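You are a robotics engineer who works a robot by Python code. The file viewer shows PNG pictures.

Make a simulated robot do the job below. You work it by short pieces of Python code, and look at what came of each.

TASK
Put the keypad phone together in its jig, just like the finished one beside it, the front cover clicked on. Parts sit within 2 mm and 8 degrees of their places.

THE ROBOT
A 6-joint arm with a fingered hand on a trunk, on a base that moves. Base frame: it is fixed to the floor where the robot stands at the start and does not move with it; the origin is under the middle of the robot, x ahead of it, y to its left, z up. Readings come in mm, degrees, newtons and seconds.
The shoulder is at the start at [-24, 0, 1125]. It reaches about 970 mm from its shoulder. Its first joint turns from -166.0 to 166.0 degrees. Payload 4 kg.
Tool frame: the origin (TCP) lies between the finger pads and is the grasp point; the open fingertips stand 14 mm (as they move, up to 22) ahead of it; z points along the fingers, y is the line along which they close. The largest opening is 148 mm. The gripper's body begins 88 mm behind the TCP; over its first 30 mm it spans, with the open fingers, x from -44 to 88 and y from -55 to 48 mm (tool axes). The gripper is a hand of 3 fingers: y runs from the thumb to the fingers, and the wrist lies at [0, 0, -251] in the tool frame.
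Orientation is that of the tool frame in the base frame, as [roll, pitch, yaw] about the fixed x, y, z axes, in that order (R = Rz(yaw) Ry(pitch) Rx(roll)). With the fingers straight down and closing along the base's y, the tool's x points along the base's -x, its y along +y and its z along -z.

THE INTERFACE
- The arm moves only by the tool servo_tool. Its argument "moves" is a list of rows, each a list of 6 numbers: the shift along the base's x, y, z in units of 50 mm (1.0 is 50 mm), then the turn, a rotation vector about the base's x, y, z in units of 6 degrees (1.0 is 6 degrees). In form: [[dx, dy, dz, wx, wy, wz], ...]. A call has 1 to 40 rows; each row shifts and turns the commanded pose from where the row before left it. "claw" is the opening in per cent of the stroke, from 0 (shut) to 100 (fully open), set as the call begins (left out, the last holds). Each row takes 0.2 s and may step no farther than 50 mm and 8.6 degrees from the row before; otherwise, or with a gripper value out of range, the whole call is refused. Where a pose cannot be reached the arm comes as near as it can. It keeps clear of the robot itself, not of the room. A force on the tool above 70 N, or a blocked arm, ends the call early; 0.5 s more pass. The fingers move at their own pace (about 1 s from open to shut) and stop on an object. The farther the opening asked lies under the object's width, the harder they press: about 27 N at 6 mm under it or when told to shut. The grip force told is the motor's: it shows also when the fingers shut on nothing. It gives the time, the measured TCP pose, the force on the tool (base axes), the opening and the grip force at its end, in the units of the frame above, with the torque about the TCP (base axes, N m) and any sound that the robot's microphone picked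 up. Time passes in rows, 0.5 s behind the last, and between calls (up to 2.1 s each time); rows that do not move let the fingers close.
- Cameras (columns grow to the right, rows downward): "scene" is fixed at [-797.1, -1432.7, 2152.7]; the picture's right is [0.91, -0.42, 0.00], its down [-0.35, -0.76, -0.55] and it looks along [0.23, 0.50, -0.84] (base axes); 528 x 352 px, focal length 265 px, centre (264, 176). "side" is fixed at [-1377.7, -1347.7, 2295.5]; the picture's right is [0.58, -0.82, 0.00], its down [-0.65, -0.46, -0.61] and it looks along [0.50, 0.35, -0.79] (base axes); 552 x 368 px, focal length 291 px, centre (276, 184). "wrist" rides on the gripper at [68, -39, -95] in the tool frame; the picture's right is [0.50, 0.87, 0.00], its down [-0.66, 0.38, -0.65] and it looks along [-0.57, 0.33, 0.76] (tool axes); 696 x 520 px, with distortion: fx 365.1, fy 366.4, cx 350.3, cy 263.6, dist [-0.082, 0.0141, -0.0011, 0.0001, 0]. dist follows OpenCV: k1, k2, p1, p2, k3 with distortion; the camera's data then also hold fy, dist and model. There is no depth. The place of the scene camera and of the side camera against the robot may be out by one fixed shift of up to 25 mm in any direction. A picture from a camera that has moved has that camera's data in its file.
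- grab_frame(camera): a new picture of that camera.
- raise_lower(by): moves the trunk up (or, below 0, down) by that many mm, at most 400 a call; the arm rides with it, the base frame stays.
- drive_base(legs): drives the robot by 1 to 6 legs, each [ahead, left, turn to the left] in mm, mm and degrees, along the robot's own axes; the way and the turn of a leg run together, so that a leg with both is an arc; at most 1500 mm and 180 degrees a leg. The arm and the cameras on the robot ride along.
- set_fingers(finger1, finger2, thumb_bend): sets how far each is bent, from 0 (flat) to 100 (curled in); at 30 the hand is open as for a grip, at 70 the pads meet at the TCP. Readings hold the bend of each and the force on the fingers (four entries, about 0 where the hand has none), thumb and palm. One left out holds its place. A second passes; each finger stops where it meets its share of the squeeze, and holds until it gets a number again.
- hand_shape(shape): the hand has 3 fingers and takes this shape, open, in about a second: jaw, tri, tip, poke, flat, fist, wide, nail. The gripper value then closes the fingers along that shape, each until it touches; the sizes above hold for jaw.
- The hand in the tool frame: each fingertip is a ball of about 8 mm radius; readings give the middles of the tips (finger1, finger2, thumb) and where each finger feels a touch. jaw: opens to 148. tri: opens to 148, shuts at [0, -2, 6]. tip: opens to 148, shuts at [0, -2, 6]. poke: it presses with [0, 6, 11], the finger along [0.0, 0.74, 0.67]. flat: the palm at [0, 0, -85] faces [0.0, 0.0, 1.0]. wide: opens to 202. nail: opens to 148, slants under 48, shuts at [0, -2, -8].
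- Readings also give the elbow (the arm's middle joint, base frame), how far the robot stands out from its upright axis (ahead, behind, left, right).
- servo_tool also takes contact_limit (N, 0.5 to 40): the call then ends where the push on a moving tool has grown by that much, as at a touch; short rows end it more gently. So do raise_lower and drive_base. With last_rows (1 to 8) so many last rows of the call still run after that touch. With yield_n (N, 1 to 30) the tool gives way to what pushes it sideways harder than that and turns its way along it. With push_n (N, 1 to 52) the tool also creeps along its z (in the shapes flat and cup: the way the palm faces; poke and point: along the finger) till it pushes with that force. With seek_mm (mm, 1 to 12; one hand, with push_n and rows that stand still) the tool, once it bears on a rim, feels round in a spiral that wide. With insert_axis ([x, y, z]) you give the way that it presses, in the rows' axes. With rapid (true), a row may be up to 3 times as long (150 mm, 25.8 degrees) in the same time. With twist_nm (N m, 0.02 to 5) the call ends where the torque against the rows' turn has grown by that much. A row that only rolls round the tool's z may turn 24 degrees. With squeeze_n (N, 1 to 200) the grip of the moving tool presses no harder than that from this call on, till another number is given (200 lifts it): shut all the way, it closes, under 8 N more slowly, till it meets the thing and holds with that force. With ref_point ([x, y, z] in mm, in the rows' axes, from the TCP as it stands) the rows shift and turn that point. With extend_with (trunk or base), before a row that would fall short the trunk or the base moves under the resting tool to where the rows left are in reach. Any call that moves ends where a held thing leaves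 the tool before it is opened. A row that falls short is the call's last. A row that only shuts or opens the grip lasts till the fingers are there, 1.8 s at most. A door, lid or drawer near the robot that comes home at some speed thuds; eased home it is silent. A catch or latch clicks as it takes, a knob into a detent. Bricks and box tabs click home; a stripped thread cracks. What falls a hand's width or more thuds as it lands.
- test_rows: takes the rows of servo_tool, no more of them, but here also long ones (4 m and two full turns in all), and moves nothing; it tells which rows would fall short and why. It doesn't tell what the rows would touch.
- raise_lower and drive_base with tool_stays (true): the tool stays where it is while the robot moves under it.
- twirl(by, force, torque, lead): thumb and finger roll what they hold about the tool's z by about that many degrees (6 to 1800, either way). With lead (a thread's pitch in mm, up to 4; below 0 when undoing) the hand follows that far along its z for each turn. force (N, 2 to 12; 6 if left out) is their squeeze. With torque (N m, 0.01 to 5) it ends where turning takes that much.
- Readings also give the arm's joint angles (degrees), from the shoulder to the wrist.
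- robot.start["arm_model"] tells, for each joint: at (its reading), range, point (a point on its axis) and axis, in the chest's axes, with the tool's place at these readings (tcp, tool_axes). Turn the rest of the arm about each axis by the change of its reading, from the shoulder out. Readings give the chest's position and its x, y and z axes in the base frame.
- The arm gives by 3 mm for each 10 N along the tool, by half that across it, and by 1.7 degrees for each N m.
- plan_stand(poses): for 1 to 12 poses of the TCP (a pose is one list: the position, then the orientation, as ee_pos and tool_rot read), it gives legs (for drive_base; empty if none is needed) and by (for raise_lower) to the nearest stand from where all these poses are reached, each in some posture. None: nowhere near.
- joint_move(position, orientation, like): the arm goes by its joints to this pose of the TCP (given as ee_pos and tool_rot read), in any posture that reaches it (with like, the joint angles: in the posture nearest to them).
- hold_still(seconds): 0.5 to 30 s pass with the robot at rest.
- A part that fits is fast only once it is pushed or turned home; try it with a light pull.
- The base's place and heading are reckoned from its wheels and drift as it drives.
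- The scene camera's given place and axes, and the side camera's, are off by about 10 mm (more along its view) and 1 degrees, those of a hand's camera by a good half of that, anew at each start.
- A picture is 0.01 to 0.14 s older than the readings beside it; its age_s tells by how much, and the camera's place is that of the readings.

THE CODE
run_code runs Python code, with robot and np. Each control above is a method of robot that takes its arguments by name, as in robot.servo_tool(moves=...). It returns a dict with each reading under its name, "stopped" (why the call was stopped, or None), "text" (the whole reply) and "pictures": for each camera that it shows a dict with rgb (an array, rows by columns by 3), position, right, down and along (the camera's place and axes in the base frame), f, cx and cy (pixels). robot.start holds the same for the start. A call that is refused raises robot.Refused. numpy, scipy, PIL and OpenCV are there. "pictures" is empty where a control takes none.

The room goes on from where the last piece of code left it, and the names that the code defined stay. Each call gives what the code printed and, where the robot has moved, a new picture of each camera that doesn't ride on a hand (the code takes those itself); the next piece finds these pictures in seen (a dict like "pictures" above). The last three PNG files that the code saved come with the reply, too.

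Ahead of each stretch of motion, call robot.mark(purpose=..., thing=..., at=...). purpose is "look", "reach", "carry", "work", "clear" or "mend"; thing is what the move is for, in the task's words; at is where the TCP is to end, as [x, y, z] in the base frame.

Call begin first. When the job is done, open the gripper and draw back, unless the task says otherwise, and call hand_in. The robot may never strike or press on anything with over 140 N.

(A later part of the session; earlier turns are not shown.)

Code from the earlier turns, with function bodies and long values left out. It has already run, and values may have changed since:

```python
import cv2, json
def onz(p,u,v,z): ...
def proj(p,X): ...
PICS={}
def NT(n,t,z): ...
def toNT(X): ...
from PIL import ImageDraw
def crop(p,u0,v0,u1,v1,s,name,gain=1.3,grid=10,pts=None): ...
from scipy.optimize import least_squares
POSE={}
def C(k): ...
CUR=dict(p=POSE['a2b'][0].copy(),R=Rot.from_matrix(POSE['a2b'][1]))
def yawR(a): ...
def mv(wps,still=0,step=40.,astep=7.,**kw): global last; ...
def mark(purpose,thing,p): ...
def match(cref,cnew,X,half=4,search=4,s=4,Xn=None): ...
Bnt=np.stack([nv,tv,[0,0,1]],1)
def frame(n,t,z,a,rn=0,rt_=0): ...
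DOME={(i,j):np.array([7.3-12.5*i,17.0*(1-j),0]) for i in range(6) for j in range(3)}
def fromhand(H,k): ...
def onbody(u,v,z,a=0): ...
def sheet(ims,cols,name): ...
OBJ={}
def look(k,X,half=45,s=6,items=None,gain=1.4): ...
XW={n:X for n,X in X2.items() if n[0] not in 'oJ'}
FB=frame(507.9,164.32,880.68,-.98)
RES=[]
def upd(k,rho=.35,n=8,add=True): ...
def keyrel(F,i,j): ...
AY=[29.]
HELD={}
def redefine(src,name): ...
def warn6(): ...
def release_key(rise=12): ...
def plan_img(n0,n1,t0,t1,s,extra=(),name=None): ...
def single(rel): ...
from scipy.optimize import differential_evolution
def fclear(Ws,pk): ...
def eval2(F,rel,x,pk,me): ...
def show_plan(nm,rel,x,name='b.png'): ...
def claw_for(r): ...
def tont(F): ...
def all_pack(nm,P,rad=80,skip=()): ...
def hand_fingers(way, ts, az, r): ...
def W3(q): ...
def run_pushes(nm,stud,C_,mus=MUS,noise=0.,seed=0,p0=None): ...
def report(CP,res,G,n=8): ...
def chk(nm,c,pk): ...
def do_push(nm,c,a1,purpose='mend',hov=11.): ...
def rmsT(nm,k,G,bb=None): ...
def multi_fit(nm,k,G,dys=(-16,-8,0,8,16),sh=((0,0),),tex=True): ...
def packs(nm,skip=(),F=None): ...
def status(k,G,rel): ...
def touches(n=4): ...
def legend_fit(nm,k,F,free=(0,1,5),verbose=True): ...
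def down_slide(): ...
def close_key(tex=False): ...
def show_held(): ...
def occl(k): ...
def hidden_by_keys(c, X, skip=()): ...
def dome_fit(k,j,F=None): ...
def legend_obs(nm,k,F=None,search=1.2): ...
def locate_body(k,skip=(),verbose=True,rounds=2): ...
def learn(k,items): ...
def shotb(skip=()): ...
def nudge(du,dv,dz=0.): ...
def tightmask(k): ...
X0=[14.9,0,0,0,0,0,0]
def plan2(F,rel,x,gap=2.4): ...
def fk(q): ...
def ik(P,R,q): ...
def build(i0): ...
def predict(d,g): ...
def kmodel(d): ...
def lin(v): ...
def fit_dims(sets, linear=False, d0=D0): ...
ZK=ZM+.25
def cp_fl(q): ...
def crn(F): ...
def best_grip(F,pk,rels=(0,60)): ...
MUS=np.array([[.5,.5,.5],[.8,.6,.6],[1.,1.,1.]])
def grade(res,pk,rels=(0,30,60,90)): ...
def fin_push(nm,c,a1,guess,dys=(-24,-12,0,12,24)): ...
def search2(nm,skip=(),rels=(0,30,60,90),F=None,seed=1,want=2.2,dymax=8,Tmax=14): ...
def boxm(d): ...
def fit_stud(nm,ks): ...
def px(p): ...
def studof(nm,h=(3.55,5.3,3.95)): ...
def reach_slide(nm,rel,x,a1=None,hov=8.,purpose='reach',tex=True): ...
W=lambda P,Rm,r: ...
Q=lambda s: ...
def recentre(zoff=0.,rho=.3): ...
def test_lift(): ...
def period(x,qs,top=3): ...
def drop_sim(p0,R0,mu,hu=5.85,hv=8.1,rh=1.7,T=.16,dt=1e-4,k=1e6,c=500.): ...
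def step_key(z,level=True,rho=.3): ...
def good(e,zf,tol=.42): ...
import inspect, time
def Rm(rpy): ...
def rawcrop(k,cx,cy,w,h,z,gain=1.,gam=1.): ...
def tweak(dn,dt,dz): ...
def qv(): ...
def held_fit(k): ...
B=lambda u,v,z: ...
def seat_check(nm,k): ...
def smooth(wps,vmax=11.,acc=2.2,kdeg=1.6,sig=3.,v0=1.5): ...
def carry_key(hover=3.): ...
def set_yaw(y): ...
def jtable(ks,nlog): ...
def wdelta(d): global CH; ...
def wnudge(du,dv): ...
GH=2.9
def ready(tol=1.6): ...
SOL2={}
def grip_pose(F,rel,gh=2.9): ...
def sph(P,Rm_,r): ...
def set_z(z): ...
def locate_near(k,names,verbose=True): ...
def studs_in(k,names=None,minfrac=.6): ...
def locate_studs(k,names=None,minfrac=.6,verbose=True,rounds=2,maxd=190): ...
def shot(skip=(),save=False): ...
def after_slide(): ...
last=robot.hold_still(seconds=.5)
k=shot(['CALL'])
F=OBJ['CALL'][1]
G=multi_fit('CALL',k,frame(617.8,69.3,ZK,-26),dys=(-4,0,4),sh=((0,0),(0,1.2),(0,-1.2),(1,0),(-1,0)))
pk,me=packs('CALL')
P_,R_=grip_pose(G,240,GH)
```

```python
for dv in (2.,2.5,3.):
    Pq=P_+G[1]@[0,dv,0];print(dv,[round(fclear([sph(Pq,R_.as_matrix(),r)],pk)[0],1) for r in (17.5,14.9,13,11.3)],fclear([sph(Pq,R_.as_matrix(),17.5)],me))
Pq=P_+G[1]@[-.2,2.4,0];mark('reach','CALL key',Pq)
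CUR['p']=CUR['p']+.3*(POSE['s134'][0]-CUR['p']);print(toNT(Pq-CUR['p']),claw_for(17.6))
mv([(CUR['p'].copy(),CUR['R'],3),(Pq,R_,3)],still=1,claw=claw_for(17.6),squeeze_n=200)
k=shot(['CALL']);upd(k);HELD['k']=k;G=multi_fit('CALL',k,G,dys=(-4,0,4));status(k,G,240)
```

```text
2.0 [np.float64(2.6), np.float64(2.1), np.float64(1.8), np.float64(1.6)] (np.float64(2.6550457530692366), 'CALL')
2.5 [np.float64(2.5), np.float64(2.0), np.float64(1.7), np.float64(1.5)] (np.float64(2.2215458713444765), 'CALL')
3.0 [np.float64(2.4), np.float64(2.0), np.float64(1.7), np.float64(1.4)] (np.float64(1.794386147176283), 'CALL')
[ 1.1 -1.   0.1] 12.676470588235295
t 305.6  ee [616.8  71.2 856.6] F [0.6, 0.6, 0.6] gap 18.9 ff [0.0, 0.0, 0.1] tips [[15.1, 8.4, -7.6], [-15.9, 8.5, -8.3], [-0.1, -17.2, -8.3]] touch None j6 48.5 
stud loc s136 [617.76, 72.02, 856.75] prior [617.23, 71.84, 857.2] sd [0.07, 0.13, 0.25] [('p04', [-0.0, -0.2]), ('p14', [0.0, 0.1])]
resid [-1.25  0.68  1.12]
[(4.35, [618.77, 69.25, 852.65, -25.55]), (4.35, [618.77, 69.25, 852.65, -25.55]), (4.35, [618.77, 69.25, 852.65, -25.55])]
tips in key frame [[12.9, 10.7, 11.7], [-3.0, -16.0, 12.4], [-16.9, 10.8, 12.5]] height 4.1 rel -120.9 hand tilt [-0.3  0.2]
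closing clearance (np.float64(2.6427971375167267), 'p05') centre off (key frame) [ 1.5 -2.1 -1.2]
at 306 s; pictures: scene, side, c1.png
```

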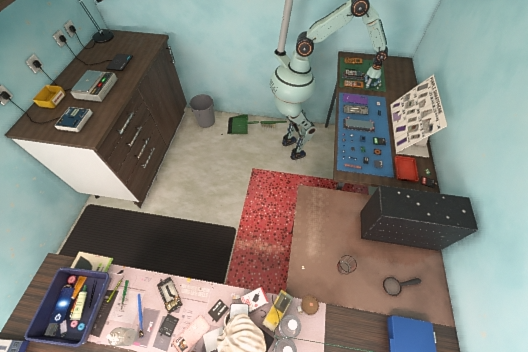

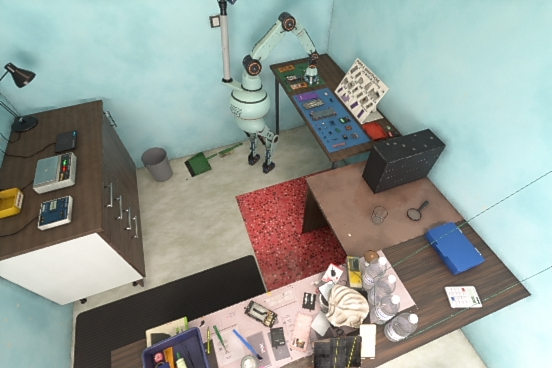

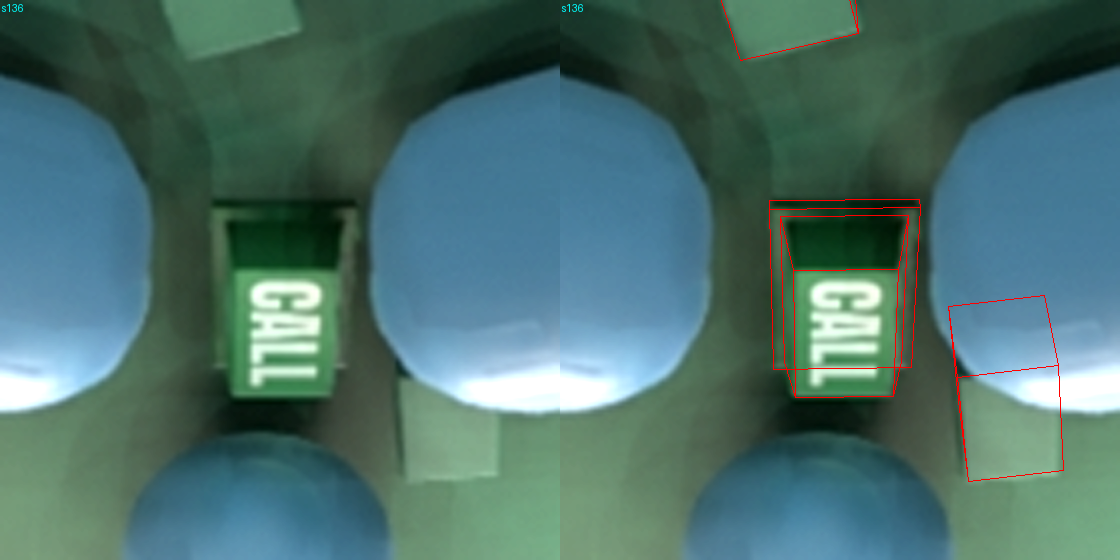

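```python
d=Bnt.T@G[1]@[1.1,.2,-1.1];tweak(*d)
```

```text
t 306.1  ee [618.4  70.8 855.9] F [-0.4, 0.8, 0.0] gap 18.9 ff [0.0, 0.1, 0.0] tips [[15.1, 8.4, -7.6], [-15.8, 8.4, -7.3], [-0.1, -17.2, -8.3]] touch None j6 48.6 
stud loc s137 [618.87, 72.07, 855.57] prior [617.99, 71.14, 855.4] sd [0.08, 0.11, 0.19] [('p04', [-0.0, -0.3]), ('p05', [-0.3, -0.0]), ('p14', [0.2, 0.2])]
resid [-0.94  0.99  0.87]
[(4.67, [618.74, 69.35, 852.65, -26.05])]
tips in key frame [[13.9, 11.2, 10.5], [-1.8, -15.4, 10.1], [-15.9, 11.1, 11.3]] height 2.92 rel -120.5 hand tilt [-0.3  0.2]
closing clearance (np.float64(1.9016353894028786), 'p05') centre off (key frame) [ 0.4 -2.5 -0. ]
at 306 s; pictures: scene, side, c1.png
```

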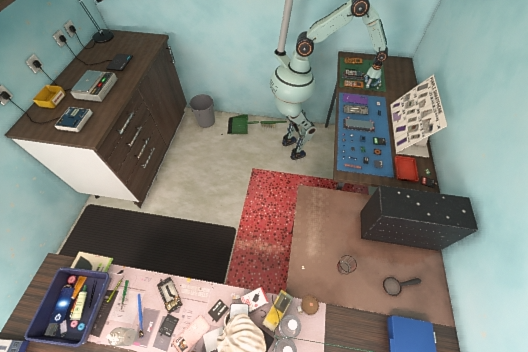

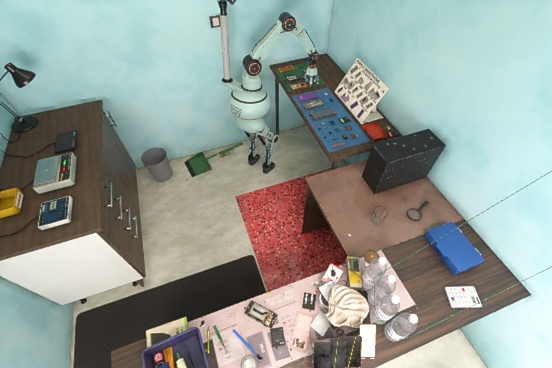

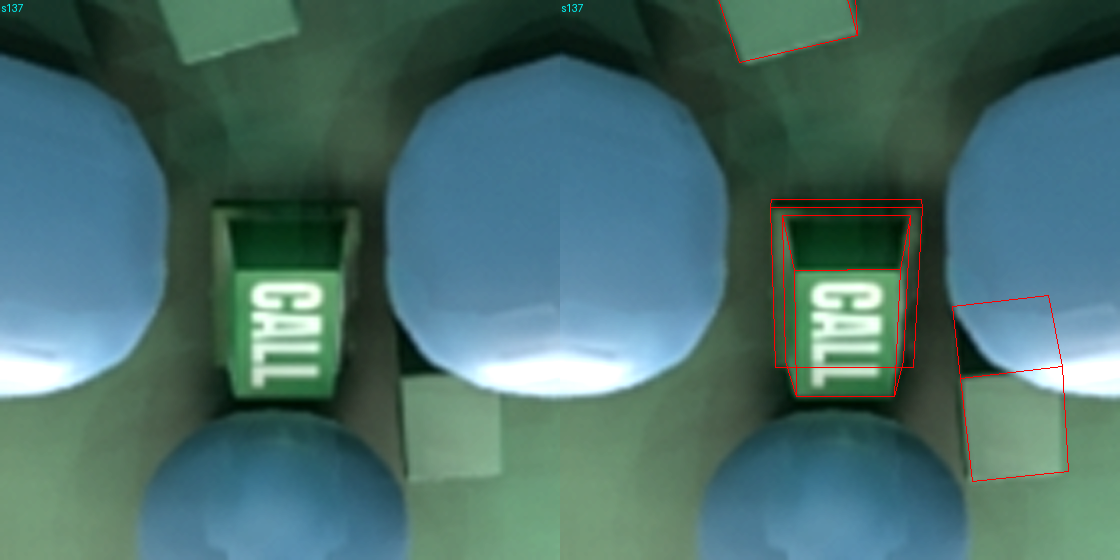

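```python
redefine(inspect.getsource(close_key).replace("mv([],still=4,claw=2,squeeze_n=2)","mv([],still=still,claw=2,squeeze_n=2)").replace("def close_key(tex=False)","def close_key(tex=False,still=4)"),'close_key')
close_key(tex=True,still=6);print('along,q',qv())
```

```text
t 308.1  ee [618.3  70.9 856.1] F [0.0, -0.18, 0.25] gap 7.7 ff [1.7, 1.6, 1.4] tips [[10.0, 4.9, -8.4], [-10.1, 5.1, -7.9], [-0.5, -12.6, -7.9]] touch [[6.2, 0.5, -1.9], [-4.9, 1.5, -0.9], [3.0, -7.4, -0.4]] j6 48.6 
stud loc s138 [618.79, 72.01, 855.55] prior [617.87, 71.17, 855.59] sd [0.07, 0.12, 0.24] [('p04', [-0.1, -0.1]), ('p14', [0.1, 0.1])]
resid [-0.72  0.84  0.72]
[(4.52, [0.3, -0.2, 2.9, 119.93]), (4.52, [0.3, -0.2, 2.9, 119.95]), (4.52, [0.31, -0.19, 2.9, 120.01])]
legend s138 [0.23, -0.23, 2.9, 120.3, 0.4, -0.04] rms 0.14 n 984 sd [0.1 0.  0.5]
legend s138 [0.23, -0.23, 2.9, 120.3, 0.4, -0.04] rms 0.14 n 968 sd [0.1 0.  0.5]
r [11.1 11.3 12.6]
touch z [[-1.3, -0.4], [-0.8, -0.7], [0.1, 0.5]] mean [[7.0, 0.2, -0.8], [-5.2, 2.0, -0.8], [2.8, -7.0, 0.3]] ff [1.8 1.6 1.3] gap 7.7 None
along,q (np.float64(0.31), np.float64(2.81))
at 309 s; pictures: scene, side, c1.png
```

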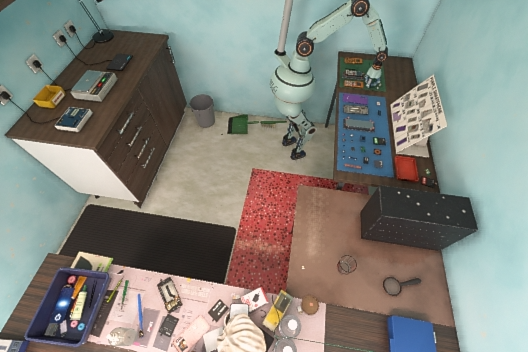

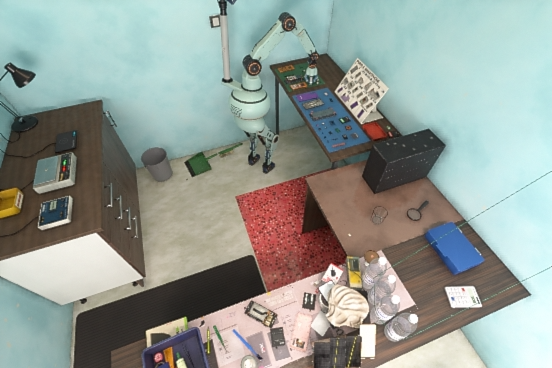

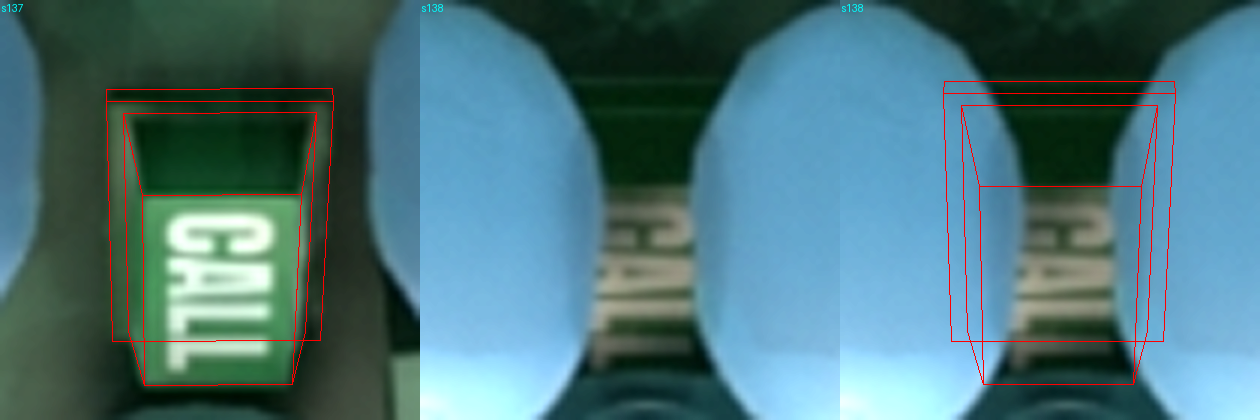

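```python
HELD['a1']=-121.
k=carry_key(3);print(last['stopped'],AY,qv())
```

```text
rows 24 vmax 10.0
t 314.4  ee [503.4 180.7 887.8] F [-0.4, 0.6, -0.3] gap 7.6 ff [1.4, 1.4, 1.3] tips [[10.0, 4.9, -8.4], [-10.1, 5.1, -7.9], [-0.5, -12.6, -7.9]] touch [[7.3, -0.2, -0.1], [-5.8, 1.5, -1.0], [3.0, -6.8, -0.7]] j6 40.5 
body loc s139 [503.4, 180.5, 887.96] moved [-0.37, -0.69, -0.55] rot [0.04, -0.05, 0.07] sd [0.11, 0.12, 0.15] J32:0.1 J42:0.1 BACK:0.1 2:0.0 8:0.2 5:0.2 #:0.2 3:0.1
resid [ 0.08 -0.42  0.13]
WARNING sag 0.18
key vs pocket [0.48, -0.57, 4.2, -0.04, 0.13, -0.13] in hand [0.3, -0.1, 3.08, 120.3, 0.4, -0.04] rms 0.088 touch True
floor 3.1
None [np.float64(-121.28041751272977)] (np.float64(0.31), np.float64(2.96))
at 314 s; pictures: scene, side, c1.png
```

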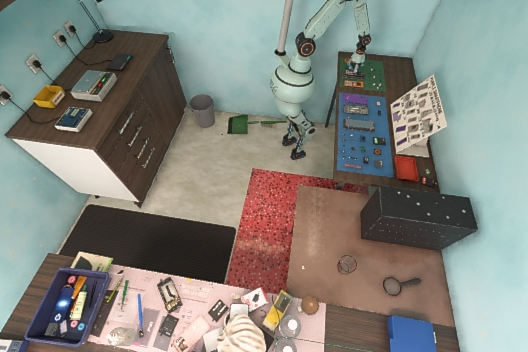

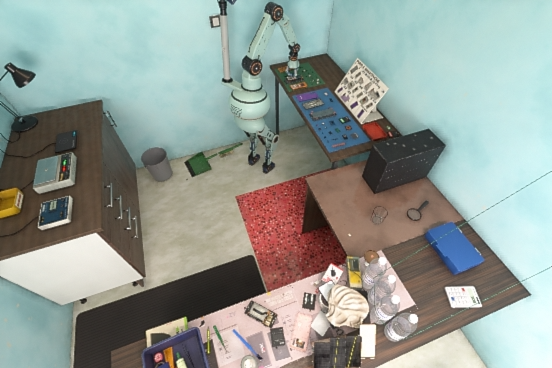

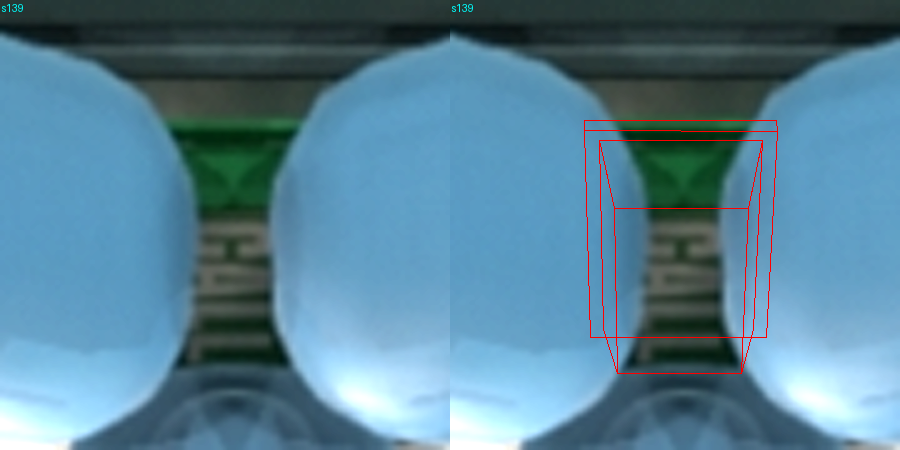

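```python
F,e=step_key(2.9);print(last['stopped'],good(e,2.7,.42))
```

```text
delta [-0.5  0.5 -1.3]
t 315.0  ee [501.8 182.2 885.2] F [-0.2, 0.0, -0.2] gap 7.6 ff [1.4, 1.4, 1.3] tips [[10.0, 4.9, -8.4], [-10.1, 5.1, -7.9], [-0.5, -12.6, -7.9]] touch [[7.0, -0.5, -0.2], [-5.2, 2.1, -0.9], [2.2, -7.1, -0.4]] j6 40.6 
body loc s140 [502.36, 181.44, 886.22] moved [-0.35, -0.77, -0.58] rot [0.04, -0.09, 0.05] sd [0.17, 0.16, 0.22] J32:0.0 J42:0.1 2:0.1 8:0.2 5:0.1 #:0.1 3:0.1
resid [-0.37 -0.08 -0.41]
key vs pocket [-0.56, 0.33, 2.46, 0.0, 0.03, -0.23] in hand [0.29, -0.09, 3.08, 120.3, 0.4, -0.04] rms 0.089 touch True
None False
at 315 s; pictures: scene, side
```

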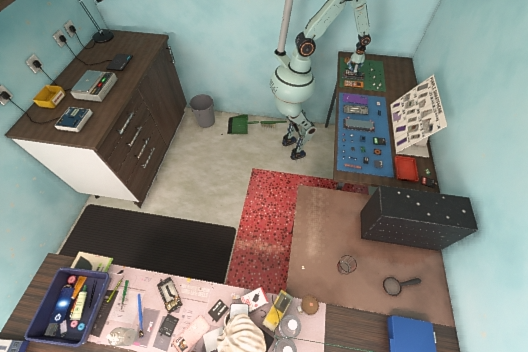

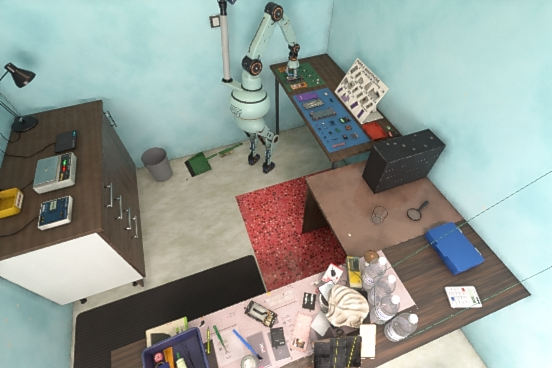

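```python
k='s140';I=crop(PICS[k],130,60,600,400,3,None,gain=1.4,grid=0)
ln=[]
d_=ImageDraw.Draw(I)
for (i,j),q in DOME.items():
    W=np.array([onbody(q[0]+a*5.85,q[1]+b*8.05,0) [0] for a,b in((1,1),(1,-1),(-1,-1),(-1,1),(1,1))]);uv=(proj(C(k),W)-[130,60]+.5)*3
    if j==0: d_.line([tuple(x) for x in uv],fill='yellow')
I.save('c1.png'); print({k_:np.round(v,2).tolist() for k_,v in DOME.items()}); print(XW.keys())
```

```text
{(0, 0): [7.3, 17.0, 0.0], (0, 1): [7.3, 0.0, 0.0], (0, 2): [7.3, -17.0, 0.0], (1, 0): [-5.2, 17.0, 0.0], (1, 1): [-5.2, 0.0, 0.0], (1, 2): [-5.2, -17.0, 0.0], (2, 0): [-17.7, 17.0, 0.0], (2, 1): [-17.7, 0.0, 0.0], (2, 2): [-17.7, -17.0, 0.0], (3, 0): [-30.2, 17.0, 0.0], (3, 1): [-30.2, 0.0, 0.0], (3, 2): [-30.2, -17.0, 0.0], (4, 0): [-42.7, 17.0, 0.0], (4, 1): [-42.7, 0.0, 0.0], (4, 2): [-42.7, -17.0, 0.0], (5, 0): [-55.2, 17.0, 0.0], (5, 1): [-55.2, 0.0, 0.0], (5, 2): [-55.2, -17.0, 0.0]}
dict_keys(['d00', 'd01', 'd02', 'd10', 'd11', 'd12', 'd20', 'd21', 'd22', 'd30', 'd31', 'd32', 'd40', 'd41', 'd42', 'd50', 'd51', 'd52', 'matFL', 'matFR', 'dispFL', 'dispNL', 'covslot', 'finslot', 'speck1', 'speck2', 'speck3', 'jigNL', 'jigFR', 'jigFL', 'tick8', 'tick9', 'tick10', 'tick11', 'tick12', 'tick13', 'tick14', 'tick15', 'tick16', 'sp4', 'sp5', 'sp6', 'sp7', 'fMENU', 'fCALL', 'fTORCH', 'fOK', 'fBACK', 'f1'])
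at 315 s; pictures: c1.png
```

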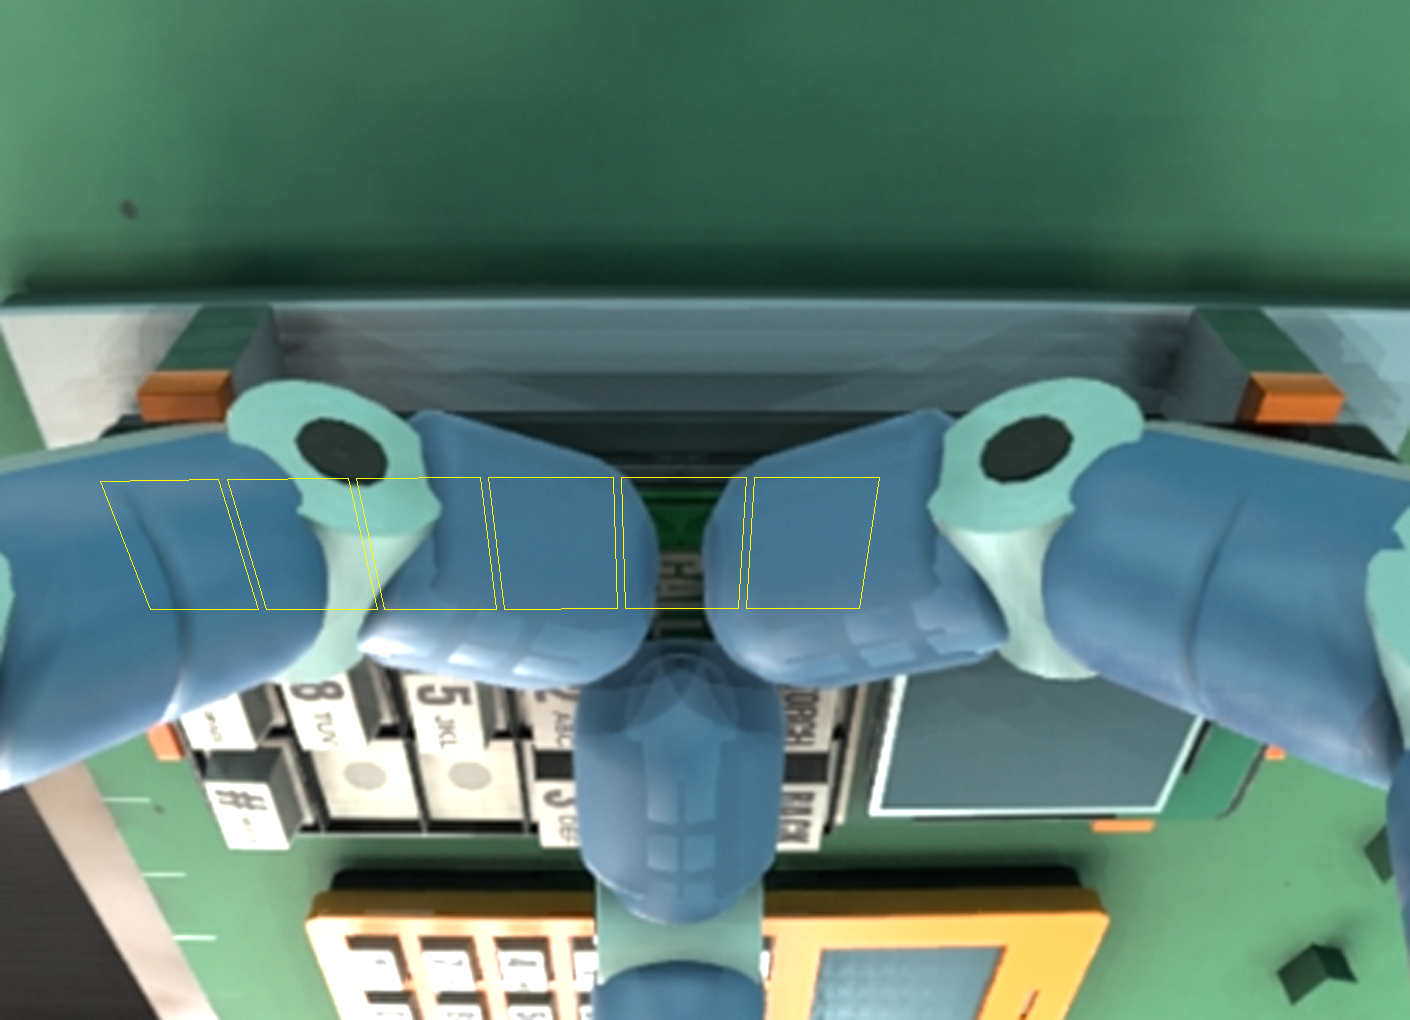

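```python
c0=C('s140');refs=['s81','s85','s88','s115','s118','s124','s130','s131']
cand={'gL':onz(c0,191.7,193,876),'gR':onz(c0,561.7,194,876),'dNL':onz(c0,423.3,330,883.),'dFL':onz(c0,517.3,329.3,883.),'gR2':onz(c0,504.5,335.3,876)}
LM2={}
for n_,X in cand.items():
    for it in range(2):
        ob=[]
        for r in refs:
            u_,v_=proj(C(r),X)[0]
            if not(12<u_<684 and 12<v_<508) or tightmask(r)[int(v_)-8:int(v_)+9,int(u_)-8:int(u_)+9].mean()>.05: continue
            uv,sc=match(c0,C(r),X,half=4,search=2.5)
            if uv is not None and sc>.85: ob.append((r,uv))
        if len(ob)<3: break
        s=least_squares(lambda x:np.concatenate([proj(C(r),x)[0]-uv for r,uv in ob]+[(x-X)/10]),X,loss='soft_l1',f_scale=.3)
        X=onz(c0,*proj(c0,X)[0],s.x[2])
    if len(ob)>=3: LM2[n_]=(s.x,ob);print(n_,toNT(s.x).round(2),[r for r,_ in ob],s.fun[:-3].round(1).tolist(),'s140 resid',(proj(c0,s.x)[0]-proj(c0,X)[0]).round(2))
    else: print(n_,'few',[r for r,_ in ob])
```

```text
gL few []
gR few []
dNL few []
dFL few []
gR2 few []
at 315 s; pictures: none, as the robot has not moved
```

```python
for n_,X in cand.items():
    print(n_,toNT(X).round(1),[(r,proj(C(r),X)[0].round().tolist(),round(match(c0,C(r),X,half=4,search=2.5)[1],2)) for r in refs[1::2]])
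sheet([look(r,cand[n_],25,4,items=[],gain=1.4) for n_ in ('gL','gR','dNL') for r in ('s140','s85','s88','s118','s124','s131')],6,'c1.png')
```

```text
gL [456.  196.2 876. ] [('s85', [274.0, 129.0], 0.33), ('s115', [207.0, 47.0], 0.41), ('s124', [221.0, 50.0], 0.41), ('s131', [369.0, 117.0], 0.27)]
gR [562.4 194.  876. ] [('s85', [672.0, 138.0], 0.84), ('s115', [658.0, 57.0], 0.76), ('s124', [631.0, 59.0], 0.77), ('s131', [710.0, 129.0], 0)]
dNL [526.6 143.  883. ] [('s85', [506.0, 294.0], 0.81), ('s115', [479.0, 246.0], 0), ('s124', [470.0, 234.0], 0), ('s131', [556.0, 270.0], 0)]
dFL [561.4 142.1 883. ] [('s85', [604.0, 294.0], 0), ('s115', [588.0, 247.0], 0), ('s124', [571.0, 235.0], 0), ('s131', [641.0, 270.0], 0)]
gR2 [562.1 129.9 876. ] [('s85', [582.0, 304.0], 0), ('s115', [566.0, 262.0], 0.43), ('s124', [552.0, 251.0], 0.42), ('s131', [618.0, 280.0], 0)]
at 315 s; pictures: c1.png
```

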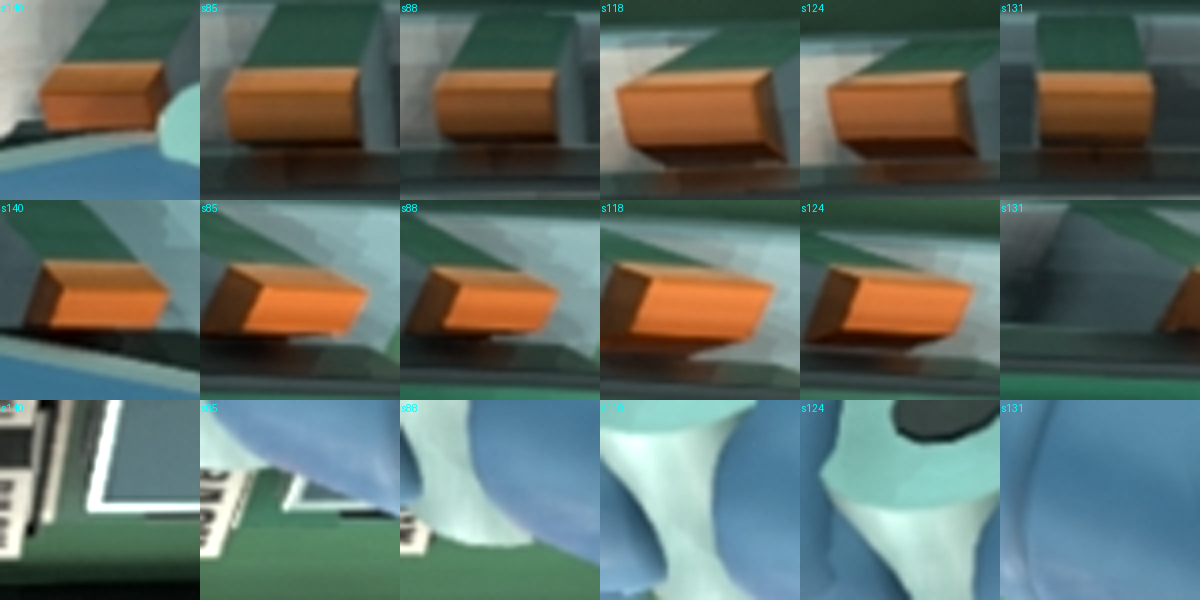

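```python
def orange(k):
    im=PICS[k]['rgb'].astype(np.float32);o=(im[...,0]-im[...,1])/(im.sum(2)/3+15);return np.clip((o-.05)/.4,0,1)
def vpatch(k,X,hu,hz,s=8):
    U,Z=np.meshgrid(np.arange(-hu*s,hu*s+1)/s,np.arange(-hz*s,hz*s+1)/s);W=X+U.ravel()[:,None]*FB[1][:,0]+Z.ravel()[:,None]*FB[1][:,2]
    uv=proj(C(k),W).reshape(U.shape+(2,)).astype(np.float32);return cv2.remap(orange(k),uv[...,0],uv[...,1],cv2.INTER_CUBIC)
def ocorner(k,X,sg):
    # corner of an orange face: orange lies above X and to the side sg along u
    uv=proj(C(k),X)[0]
    if not(12<uv[0]<684 and 12<uv[1]<508) or (X-C(k)['position'])@C(k)['along']<20: return None
    Y=X.copy()
    for it in range(3):
        p=vpatch(k,Y,4,3);g=np.arange(-32,33)/8;h=np.arange(-24,25)/8
        if p[(h>.8)&(h<2)][:,(g*sg>1.5)].mean()<.5: return None
        row=p[(h>.7)&(h<1.8)].mean(0);row=row[::sg];lo,hi=row[:10].mean(),row[-14:].mean();du=(4-((row-lo)/(hi-lo)).sum()/8+1/16)*sg
        col=p[:,(g*sg>1.3)].mean(1)[:42];lo,hi=col[:8].mean(),col[-8:].mean();dz=h[41]-((col-lo)/(hi-lo)).sum()/8+1/16
        Y=Y+FB[1][:,0]*du+FB[1][:,2]*dz
    return proj(C(k),Y)[0]
PADS={}
for n_,px_,sg in (('gL',(180.3,183.8),1),('gR',(570.5,184.7),-1)):
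    X=onz(c0,*px_,872.5)
    for it in range(3):
        ob=[(r,ocorner(r,X,sg)) for r in ['s81','s83','s84','s85','s88','s115','s116','s118','s121','s124','s130','s131']];ob=[o for o in ob if o[1] is not None]
        s=least_squares(lambda x:np.concatenate([proj(C(r),x)[0]-uv for r,uv in ob]),X,loss='soft_l1',f_scale=.3);X=s.x
    PADS[n_]=(X,sg);print(n_,toNT(X).round(2),[(r,e.round(1).tolist()) for (r,_),e in zip(ob,s.fun.reshape(-1,2))])
    for r in ('s139','s140'): print('   ',r,(proj(C(r),X)[0]-ocorner(r,X,sg)).round(2))
```

```text
gL [451.4 197.3 872.9] [('s81', [0.1, 0.2]), ('s83', [-0.1, -0.5]), ('s84', [0.2, 0.2]), ('s85', [0.3, 0.1]), ('s88', [0.2, 0.2]), ('s115', [0.2, -0.1]), ('s116', [0.0, -0.0]), ('s118', [0.2, 0.1]), ('s121', [-0.6, -0.1]), ('s124', [-0.6, -0.1]), ('s130', [-0.1, -0.0]), ('s131', [-0.4, 0.1])]
    s139 [-0.5  0.1]
    s140 [-1.1  0.3]
gR [565.8 195.1 873.1] [('s81', [-0.5, -0.4]), ('s83', [0.2, 0.5]), ('s84', [0.9, -0.2]), ('s85', [0.5, -0.0]), ('s88', [0.2, -0.0]), ('s115', [-0.1, 0.1]), ('s116', [-0.0, -0.1]), ('s118', [-0.1, -0.2]), ('s121', [0.0, 0.2]), ('s124', [-2.0, 0.1])]
    s139 [-1.3  0.3]
    s140 [-1.7  0.3]
at 315 s; pictures: none, as the robot has not moved
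```

```python
src=inspect.getsource(locate_body).replace("        if len(items)<2:","""        for n_,(X,sg) in PADS.items():
            if (C(k)['position']-X)@Bnt[:,1]>25:
                o=ocorner(k,X,sg)
                if o is not None and np.linalg.norm(o-proj(C(k),X)[0])<4: items.append((n_,X,o,.35))
        if len(items)<2:""")
redefine(src,'locate_body')
for r in ('s139','s140'): locate_body(r);print(keyrel(fromhand(HELD['H'],r),1,0).round(2))
RES.pop();upd('s140')
F,e=step_key(2.8,rho=.35);print(last['stopped'],good(e,2.7,.42))
```

```text
body loc s139 [503.35, 180.32, 887.76] moved [-0.05, -0.18, -0.2] rot [0.07, 0.02, 0.06] sd [0.08, 0.07, 0.1] J32:0.1 J42:0.1 BACK:0.2 2:0.0 8:0.2 5:0.1 #:0.1 3:0.1 gL:0.6 gR:0.5
[ 0.4 -0.8  4.  -0.1  0.1 -0.1]
body loc s140 [502.27, 181.16, 885.9] moved [-0.09, -0.28, -0.31] rot [0.09, 0.01, 0.05] sd [0.08, 0.07, 0.1] J32:0.1 J42:0.1 2:0.1 8:0.2 5:0.1 #:0.1 3:0.1 gL:1.3 gR:0.4
[-0.7  0.1  2.1 -0.   0.  -0.1]
resid [-0.45 -0.32 -0.68]
delta [0.4 0.  0.4]
t 315.5  ee [503.  182.5 886.7] F [0.0, 0.1, 0.5] gap 7.6 ff [1.4, 1.4, 1.3] tips [[10.0, 4.9, -8.4], [-10.1, 5.1, -7.9], [-0.5, -12.6, -7.9]] touch [[6.6, 0.3, 0.2], [-4.6, 1.7, -0.6], [3.5, -6.4, 0.6]] j6 40.6 
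body loc s141 [503.2, 181.41, 886.0] moved [-0.44, -0.97, -0.77] rot [0.05, -0.05, -0.03] sd [0.08, 0.08, 0.11] J32:0.1 J42:0.1 2:0.1 TORCH:0.3 8:0.2 5:0.0 #:0.2 3:0.1 gL:1.0 gR:0.7
resid [-0.01 -0.1  -0.85]
key vs pocket [0.27, 0.32, 2.25, -0.04, 0.08, -0.06] in hand [0.3, -0.09, 3.08, 120.3, 0.4, -0.04] rms 0.085 touch True
None True
at 316 s; pictures: scene, side
```

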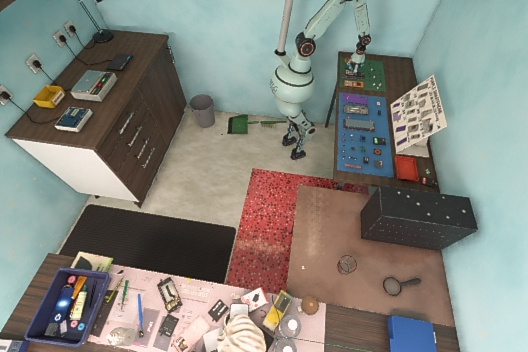

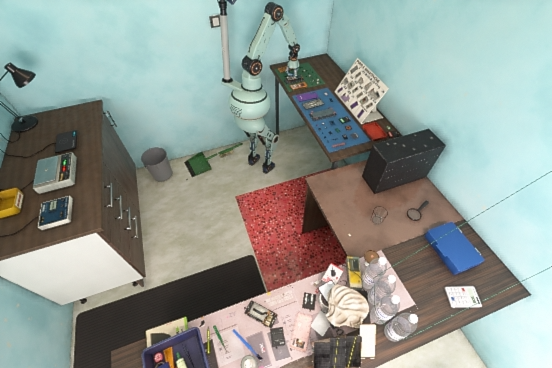

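```python
release_key();HELD.pop('r0',None)
```

```text
t 316.2  ee [503.1 182.4 886.7] F [0.14, 0.14, -0.17] gap 10.4 ff [0.1, 0.0, 0.0] tips [[11.2, 5.7, -8.0], [-11.0, 6.0, -7.9], [0.0, -13.9, -7.8]] touch None j6 40.6 
t 317.0  ee [501.2 183.2 898.1] F [0.0, 0.4, 0.5] gap 10.8 ff [0.0, 0.0, 0.0] tips [[11.6, 5.9, -8.2], [-11.0, 6.0, -7.9], [0.0, -13.9, -7.8]] touch None j6 41.2 
body loc s142 [502.26, 182.35, 897.57] moved [-0.4, -0.84, -0.9] rot [0.06, 0.1, 0.12] sd [0.12, 0.1, 0.16] J32:0.0 J42:0.1 BACK:0.2 #:0.1 gL:1.1 gR:0.8
resid [-0.64  0.65 -1.17]
SEAT CALL [-0.31, 0.25, 0.25, -0.45, 0.41, 1.53] flat fit [-0.17, 0.36, 0.45, -0.32]
at 317 s; pictures: scene, side, c2.png
```

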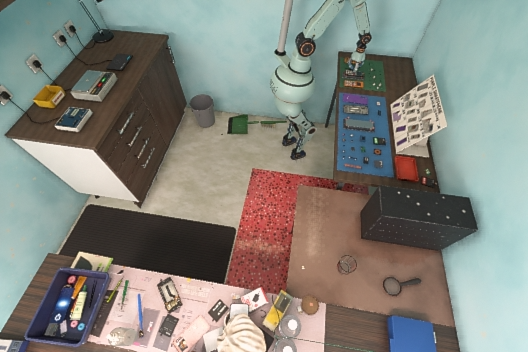

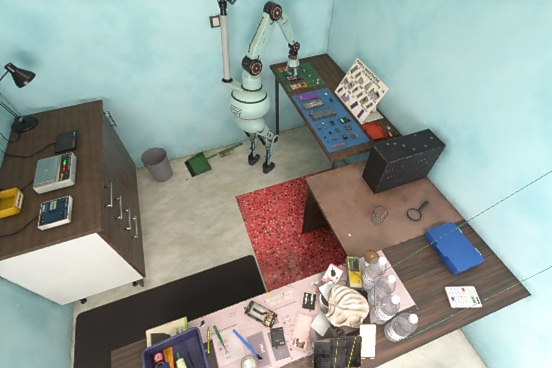

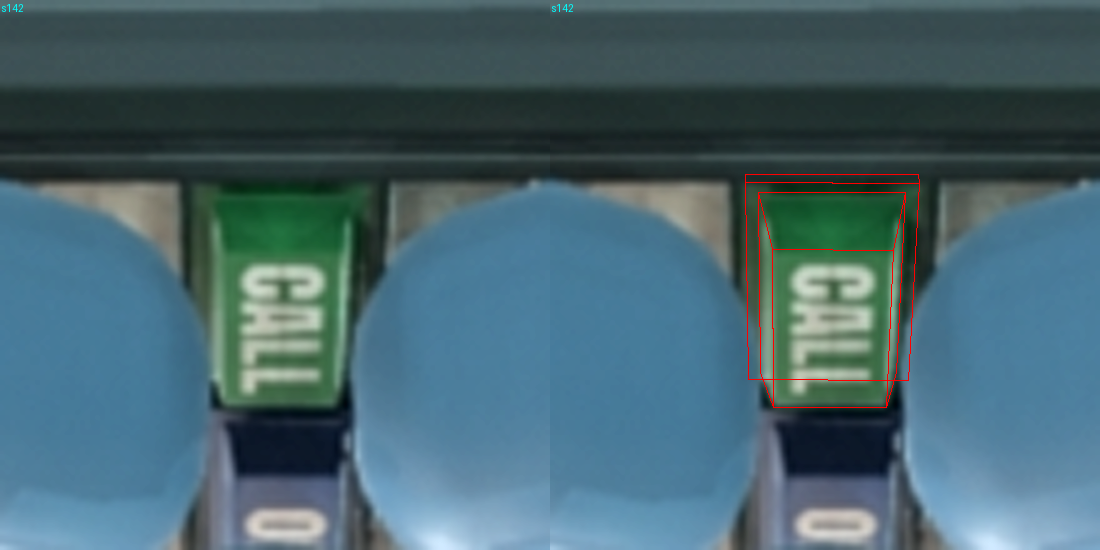

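```python
for nm in ['4','1']: SOL2[nm]=search2(nm,rels=(240,60,30,90),seed=2)
plan_img(620,730,30,200,7,(),'b.png')
for nm in ['4','1']:
    F=OBJ[nm][1];pk,me=packs(nm)
    print(nm,'centred',[(rel,round(eval2(F,rel,X0,pk,me)[0][0],1)) for rel in (0,30,60,90)])
```

```text
4 rel 240 clear 1.2 p14 key 1.1 x [22.1, 0.0, -15.5, 9.3, -0.8]
   4 rel 60 clear 1.3 p14 key 0.9 x [18.4, 1.5, 0.3, 0.0, 7.9]
   4 rel 30 clear -1.3 p15 key 1.2 x [18.6, -1.4, -21.5, 5.2, -2.7]
   4 rel 90 clear 0.3 p14 key 1.0 x [17.1, -1.5, -21.7, 2.8, -8.0]
   1 rel 240 clear -2.0 p15 key 1.1 x [18.9, 0.0, 6.0, 4.6, -8.0]
   1 rel 60 clear 2.2 p25 key 1.1 x [16.7, -1.3, -14.6, 2.3, -6.6]
   1 rel 30 clear -1.8 p15 key 1.1 x [19.6, 1.5, 21.6, 1.7, 8.0]
   1 rel 90 clear -1.5 p15 key 1.1 x [20.1, -0.0, 0.1, 3.8, 7.6]
4 centred [(0, np.float64(-4.8)), (30, np.float64(-4.8)), (60, np.float64(-2.3)), (90, np.float64(-3.3))]
1 centred [(0, np.float64(-4.8)), (30, np.float64(-4.6)), (60, np.float64(-1.0)), (90, np.float64(-4.8))]
at 317 s; pictures: b.png
```

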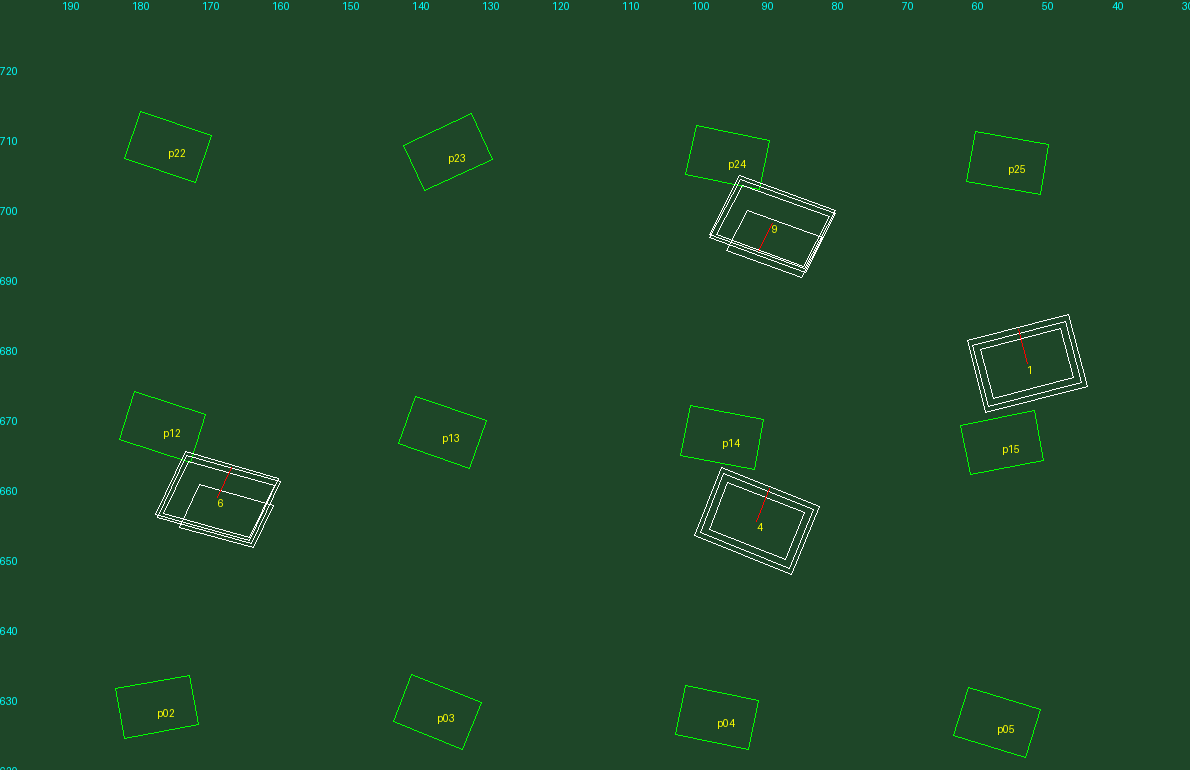

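```python
def search3(nm,rel,smax=3.,dymax=8,Tmax=14,want=2.3,seed=1,F=None,skip=()):
    F=OBJ[nm][1] if F is None else F;pk,me=packs(nm,skip,F)
    def cost(x):
        x=np.r_[x,0,0];c,ck,nz=eval2(F,rel,x,pk,me)
        S,M,R=plan2(F,rel,x);i,d=single(rel);l=F[1]@np.array([-d[1],d[0],0]);Mc=M-l*x[1]
        c2=fclear([sph(Mc,R.as_matrix(),r) for r in (14.9,11.3)],pk)[0]
        return -min(c[0],want)-.7*min(c2,1.8)+2*max(0,1.2-ck)+.04*x[3]+.05*x[0]+.1*abs(x[1])+.006*abs(x[2])+.04*abs(x[4])
    s=differential_evolution(cost,[(14.9,24),(-smax,smax),(-22,22),(0,Tmax),(-dymax,dymax)],maxiter=60,popsize=12,seed=seed,tol=1e-3,polish=False)
    x=np.r_[s.x,0,0];c,ck,nz=eval2(F,rel,x,pk,me);print('  ',nm,'rel',rel,'clear',round(c[0],1),c[1],'key',round(ck,1),'x',x[:5].round(1).tolist(),'cost',round(s.fun,2));return x
x4=search3('4',60);x4b=search3('4',240);x1=search3('1',60)
show_plan('4',60,x4,'b.png');show_plan('1',60,x1,'c2.png')
```

```text
4 rel 60 clear 0.9 p14 key 0.9 x [14.9, 1.5, 22.0, 4.7, 8.0] cost -0.04
   4 rel 240 clear 1.1 p03 key 1.1 x [21.7, 0.5, -19.0, 10.2, -0.0] cost -0.59
   1 rel 60 clear 2.3 p15 key 1.1 x [16.6, -1.3, -19.0, 4.0, -7.0] cost -1.82
at 317 s; pictures: b.png, c2.png
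```

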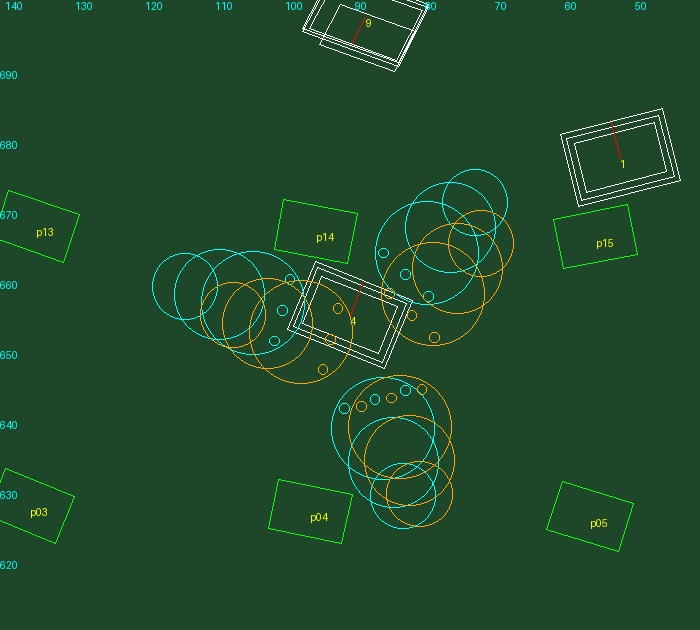

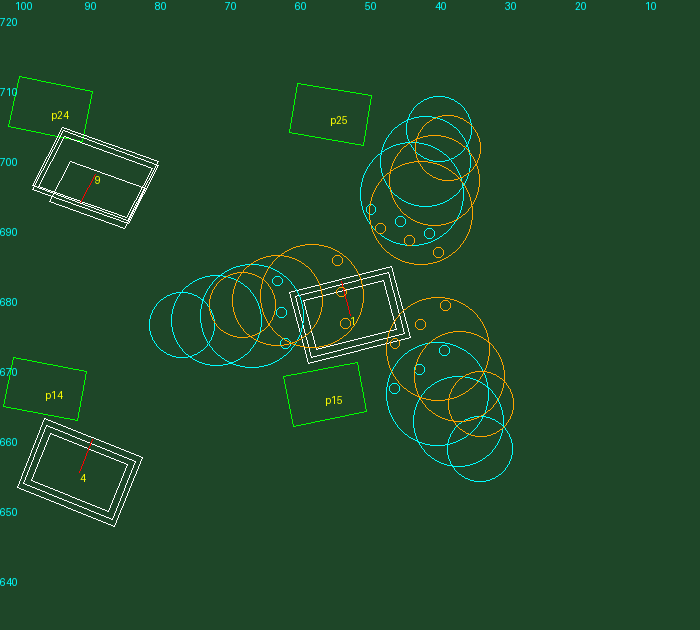

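```python
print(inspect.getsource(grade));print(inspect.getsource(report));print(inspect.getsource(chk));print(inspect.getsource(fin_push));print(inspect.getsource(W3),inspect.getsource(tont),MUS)
F=OBJ['4'][1];pk,me=packs('4')
def cost(x):
    n,t,a,r,th,D=x;Rm_=yawR(a).as_matrix();S=NT(n,t,ZK+GH);u=Bnt@[np.cos(np.radians(th)),np.sin(np.radians(th)),0]
    c=fclear([sph(S+u*D*s,Rm_,r) for s in (0,.33,.66,1)],pk)[0];ck=fclear([sph(S,Rm_,r),sph(S+[0,0,3],Rm_,r)],me)[0]
    c2=fclear([sph(S+u*D,Rm_,q) for q in (14.9,11.3)],pk)[0]
    d=Bnt@[np.cos(np.radians(a+30)),np.sin(np.radians(a+30)),0];l=np.array([-d[1],d[0],0]);lat=(F[0]-S)@l;gap=r-5.1-(F[0]-S)@d-6.2
    return -min(c,2.4)-min(c2,2.4)+2*max(0,1.3-ck)+.3*max(0,abs(lat)-1)+.3*max(0,gap-2.5)+.03*D+.04*r+.02*abs(a-38)+.01*abs(th-(a+210)),c,ck,c2,lat
for sd_ in (1,2):
    s=differential_evolution(lambda x:cost(x)[0],[(648,662),(80,95),(30,66),(14.9,20),(215,280),(4,14)],maxiter=80,popsize=14,seed=sd_,tol=1e-3,polish=False);print(s.x.round(1),np.round(cost(s.x),2))
```

```text
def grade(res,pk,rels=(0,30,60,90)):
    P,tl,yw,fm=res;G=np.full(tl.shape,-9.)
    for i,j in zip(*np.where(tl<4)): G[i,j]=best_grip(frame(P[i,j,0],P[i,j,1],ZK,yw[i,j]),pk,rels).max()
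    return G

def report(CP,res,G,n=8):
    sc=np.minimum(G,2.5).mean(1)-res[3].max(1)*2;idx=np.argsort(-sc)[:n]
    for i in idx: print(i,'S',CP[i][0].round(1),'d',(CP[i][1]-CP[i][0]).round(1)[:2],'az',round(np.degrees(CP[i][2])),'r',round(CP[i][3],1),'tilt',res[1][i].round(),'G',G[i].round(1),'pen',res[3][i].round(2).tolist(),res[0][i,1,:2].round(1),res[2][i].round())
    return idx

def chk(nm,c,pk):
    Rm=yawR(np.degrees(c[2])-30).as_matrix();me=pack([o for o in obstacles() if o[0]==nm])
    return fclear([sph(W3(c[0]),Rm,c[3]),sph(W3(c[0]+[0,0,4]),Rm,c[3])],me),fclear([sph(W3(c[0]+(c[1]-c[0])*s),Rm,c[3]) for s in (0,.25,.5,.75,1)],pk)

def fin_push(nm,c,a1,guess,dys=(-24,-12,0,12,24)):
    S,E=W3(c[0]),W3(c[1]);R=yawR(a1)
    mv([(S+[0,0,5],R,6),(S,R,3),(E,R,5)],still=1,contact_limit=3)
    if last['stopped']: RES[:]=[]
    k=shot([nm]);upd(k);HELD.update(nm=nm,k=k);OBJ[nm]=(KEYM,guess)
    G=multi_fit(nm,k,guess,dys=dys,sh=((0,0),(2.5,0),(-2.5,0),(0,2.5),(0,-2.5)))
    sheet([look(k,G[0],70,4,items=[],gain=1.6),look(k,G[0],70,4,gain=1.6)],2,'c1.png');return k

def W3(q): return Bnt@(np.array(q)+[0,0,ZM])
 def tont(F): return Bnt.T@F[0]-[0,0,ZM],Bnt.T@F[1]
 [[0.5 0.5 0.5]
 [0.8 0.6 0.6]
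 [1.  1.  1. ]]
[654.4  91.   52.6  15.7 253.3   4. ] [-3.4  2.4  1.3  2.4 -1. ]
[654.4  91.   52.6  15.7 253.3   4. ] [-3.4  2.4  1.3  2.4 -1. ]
at 317 s; pictures: none, as the robot has not moved
```

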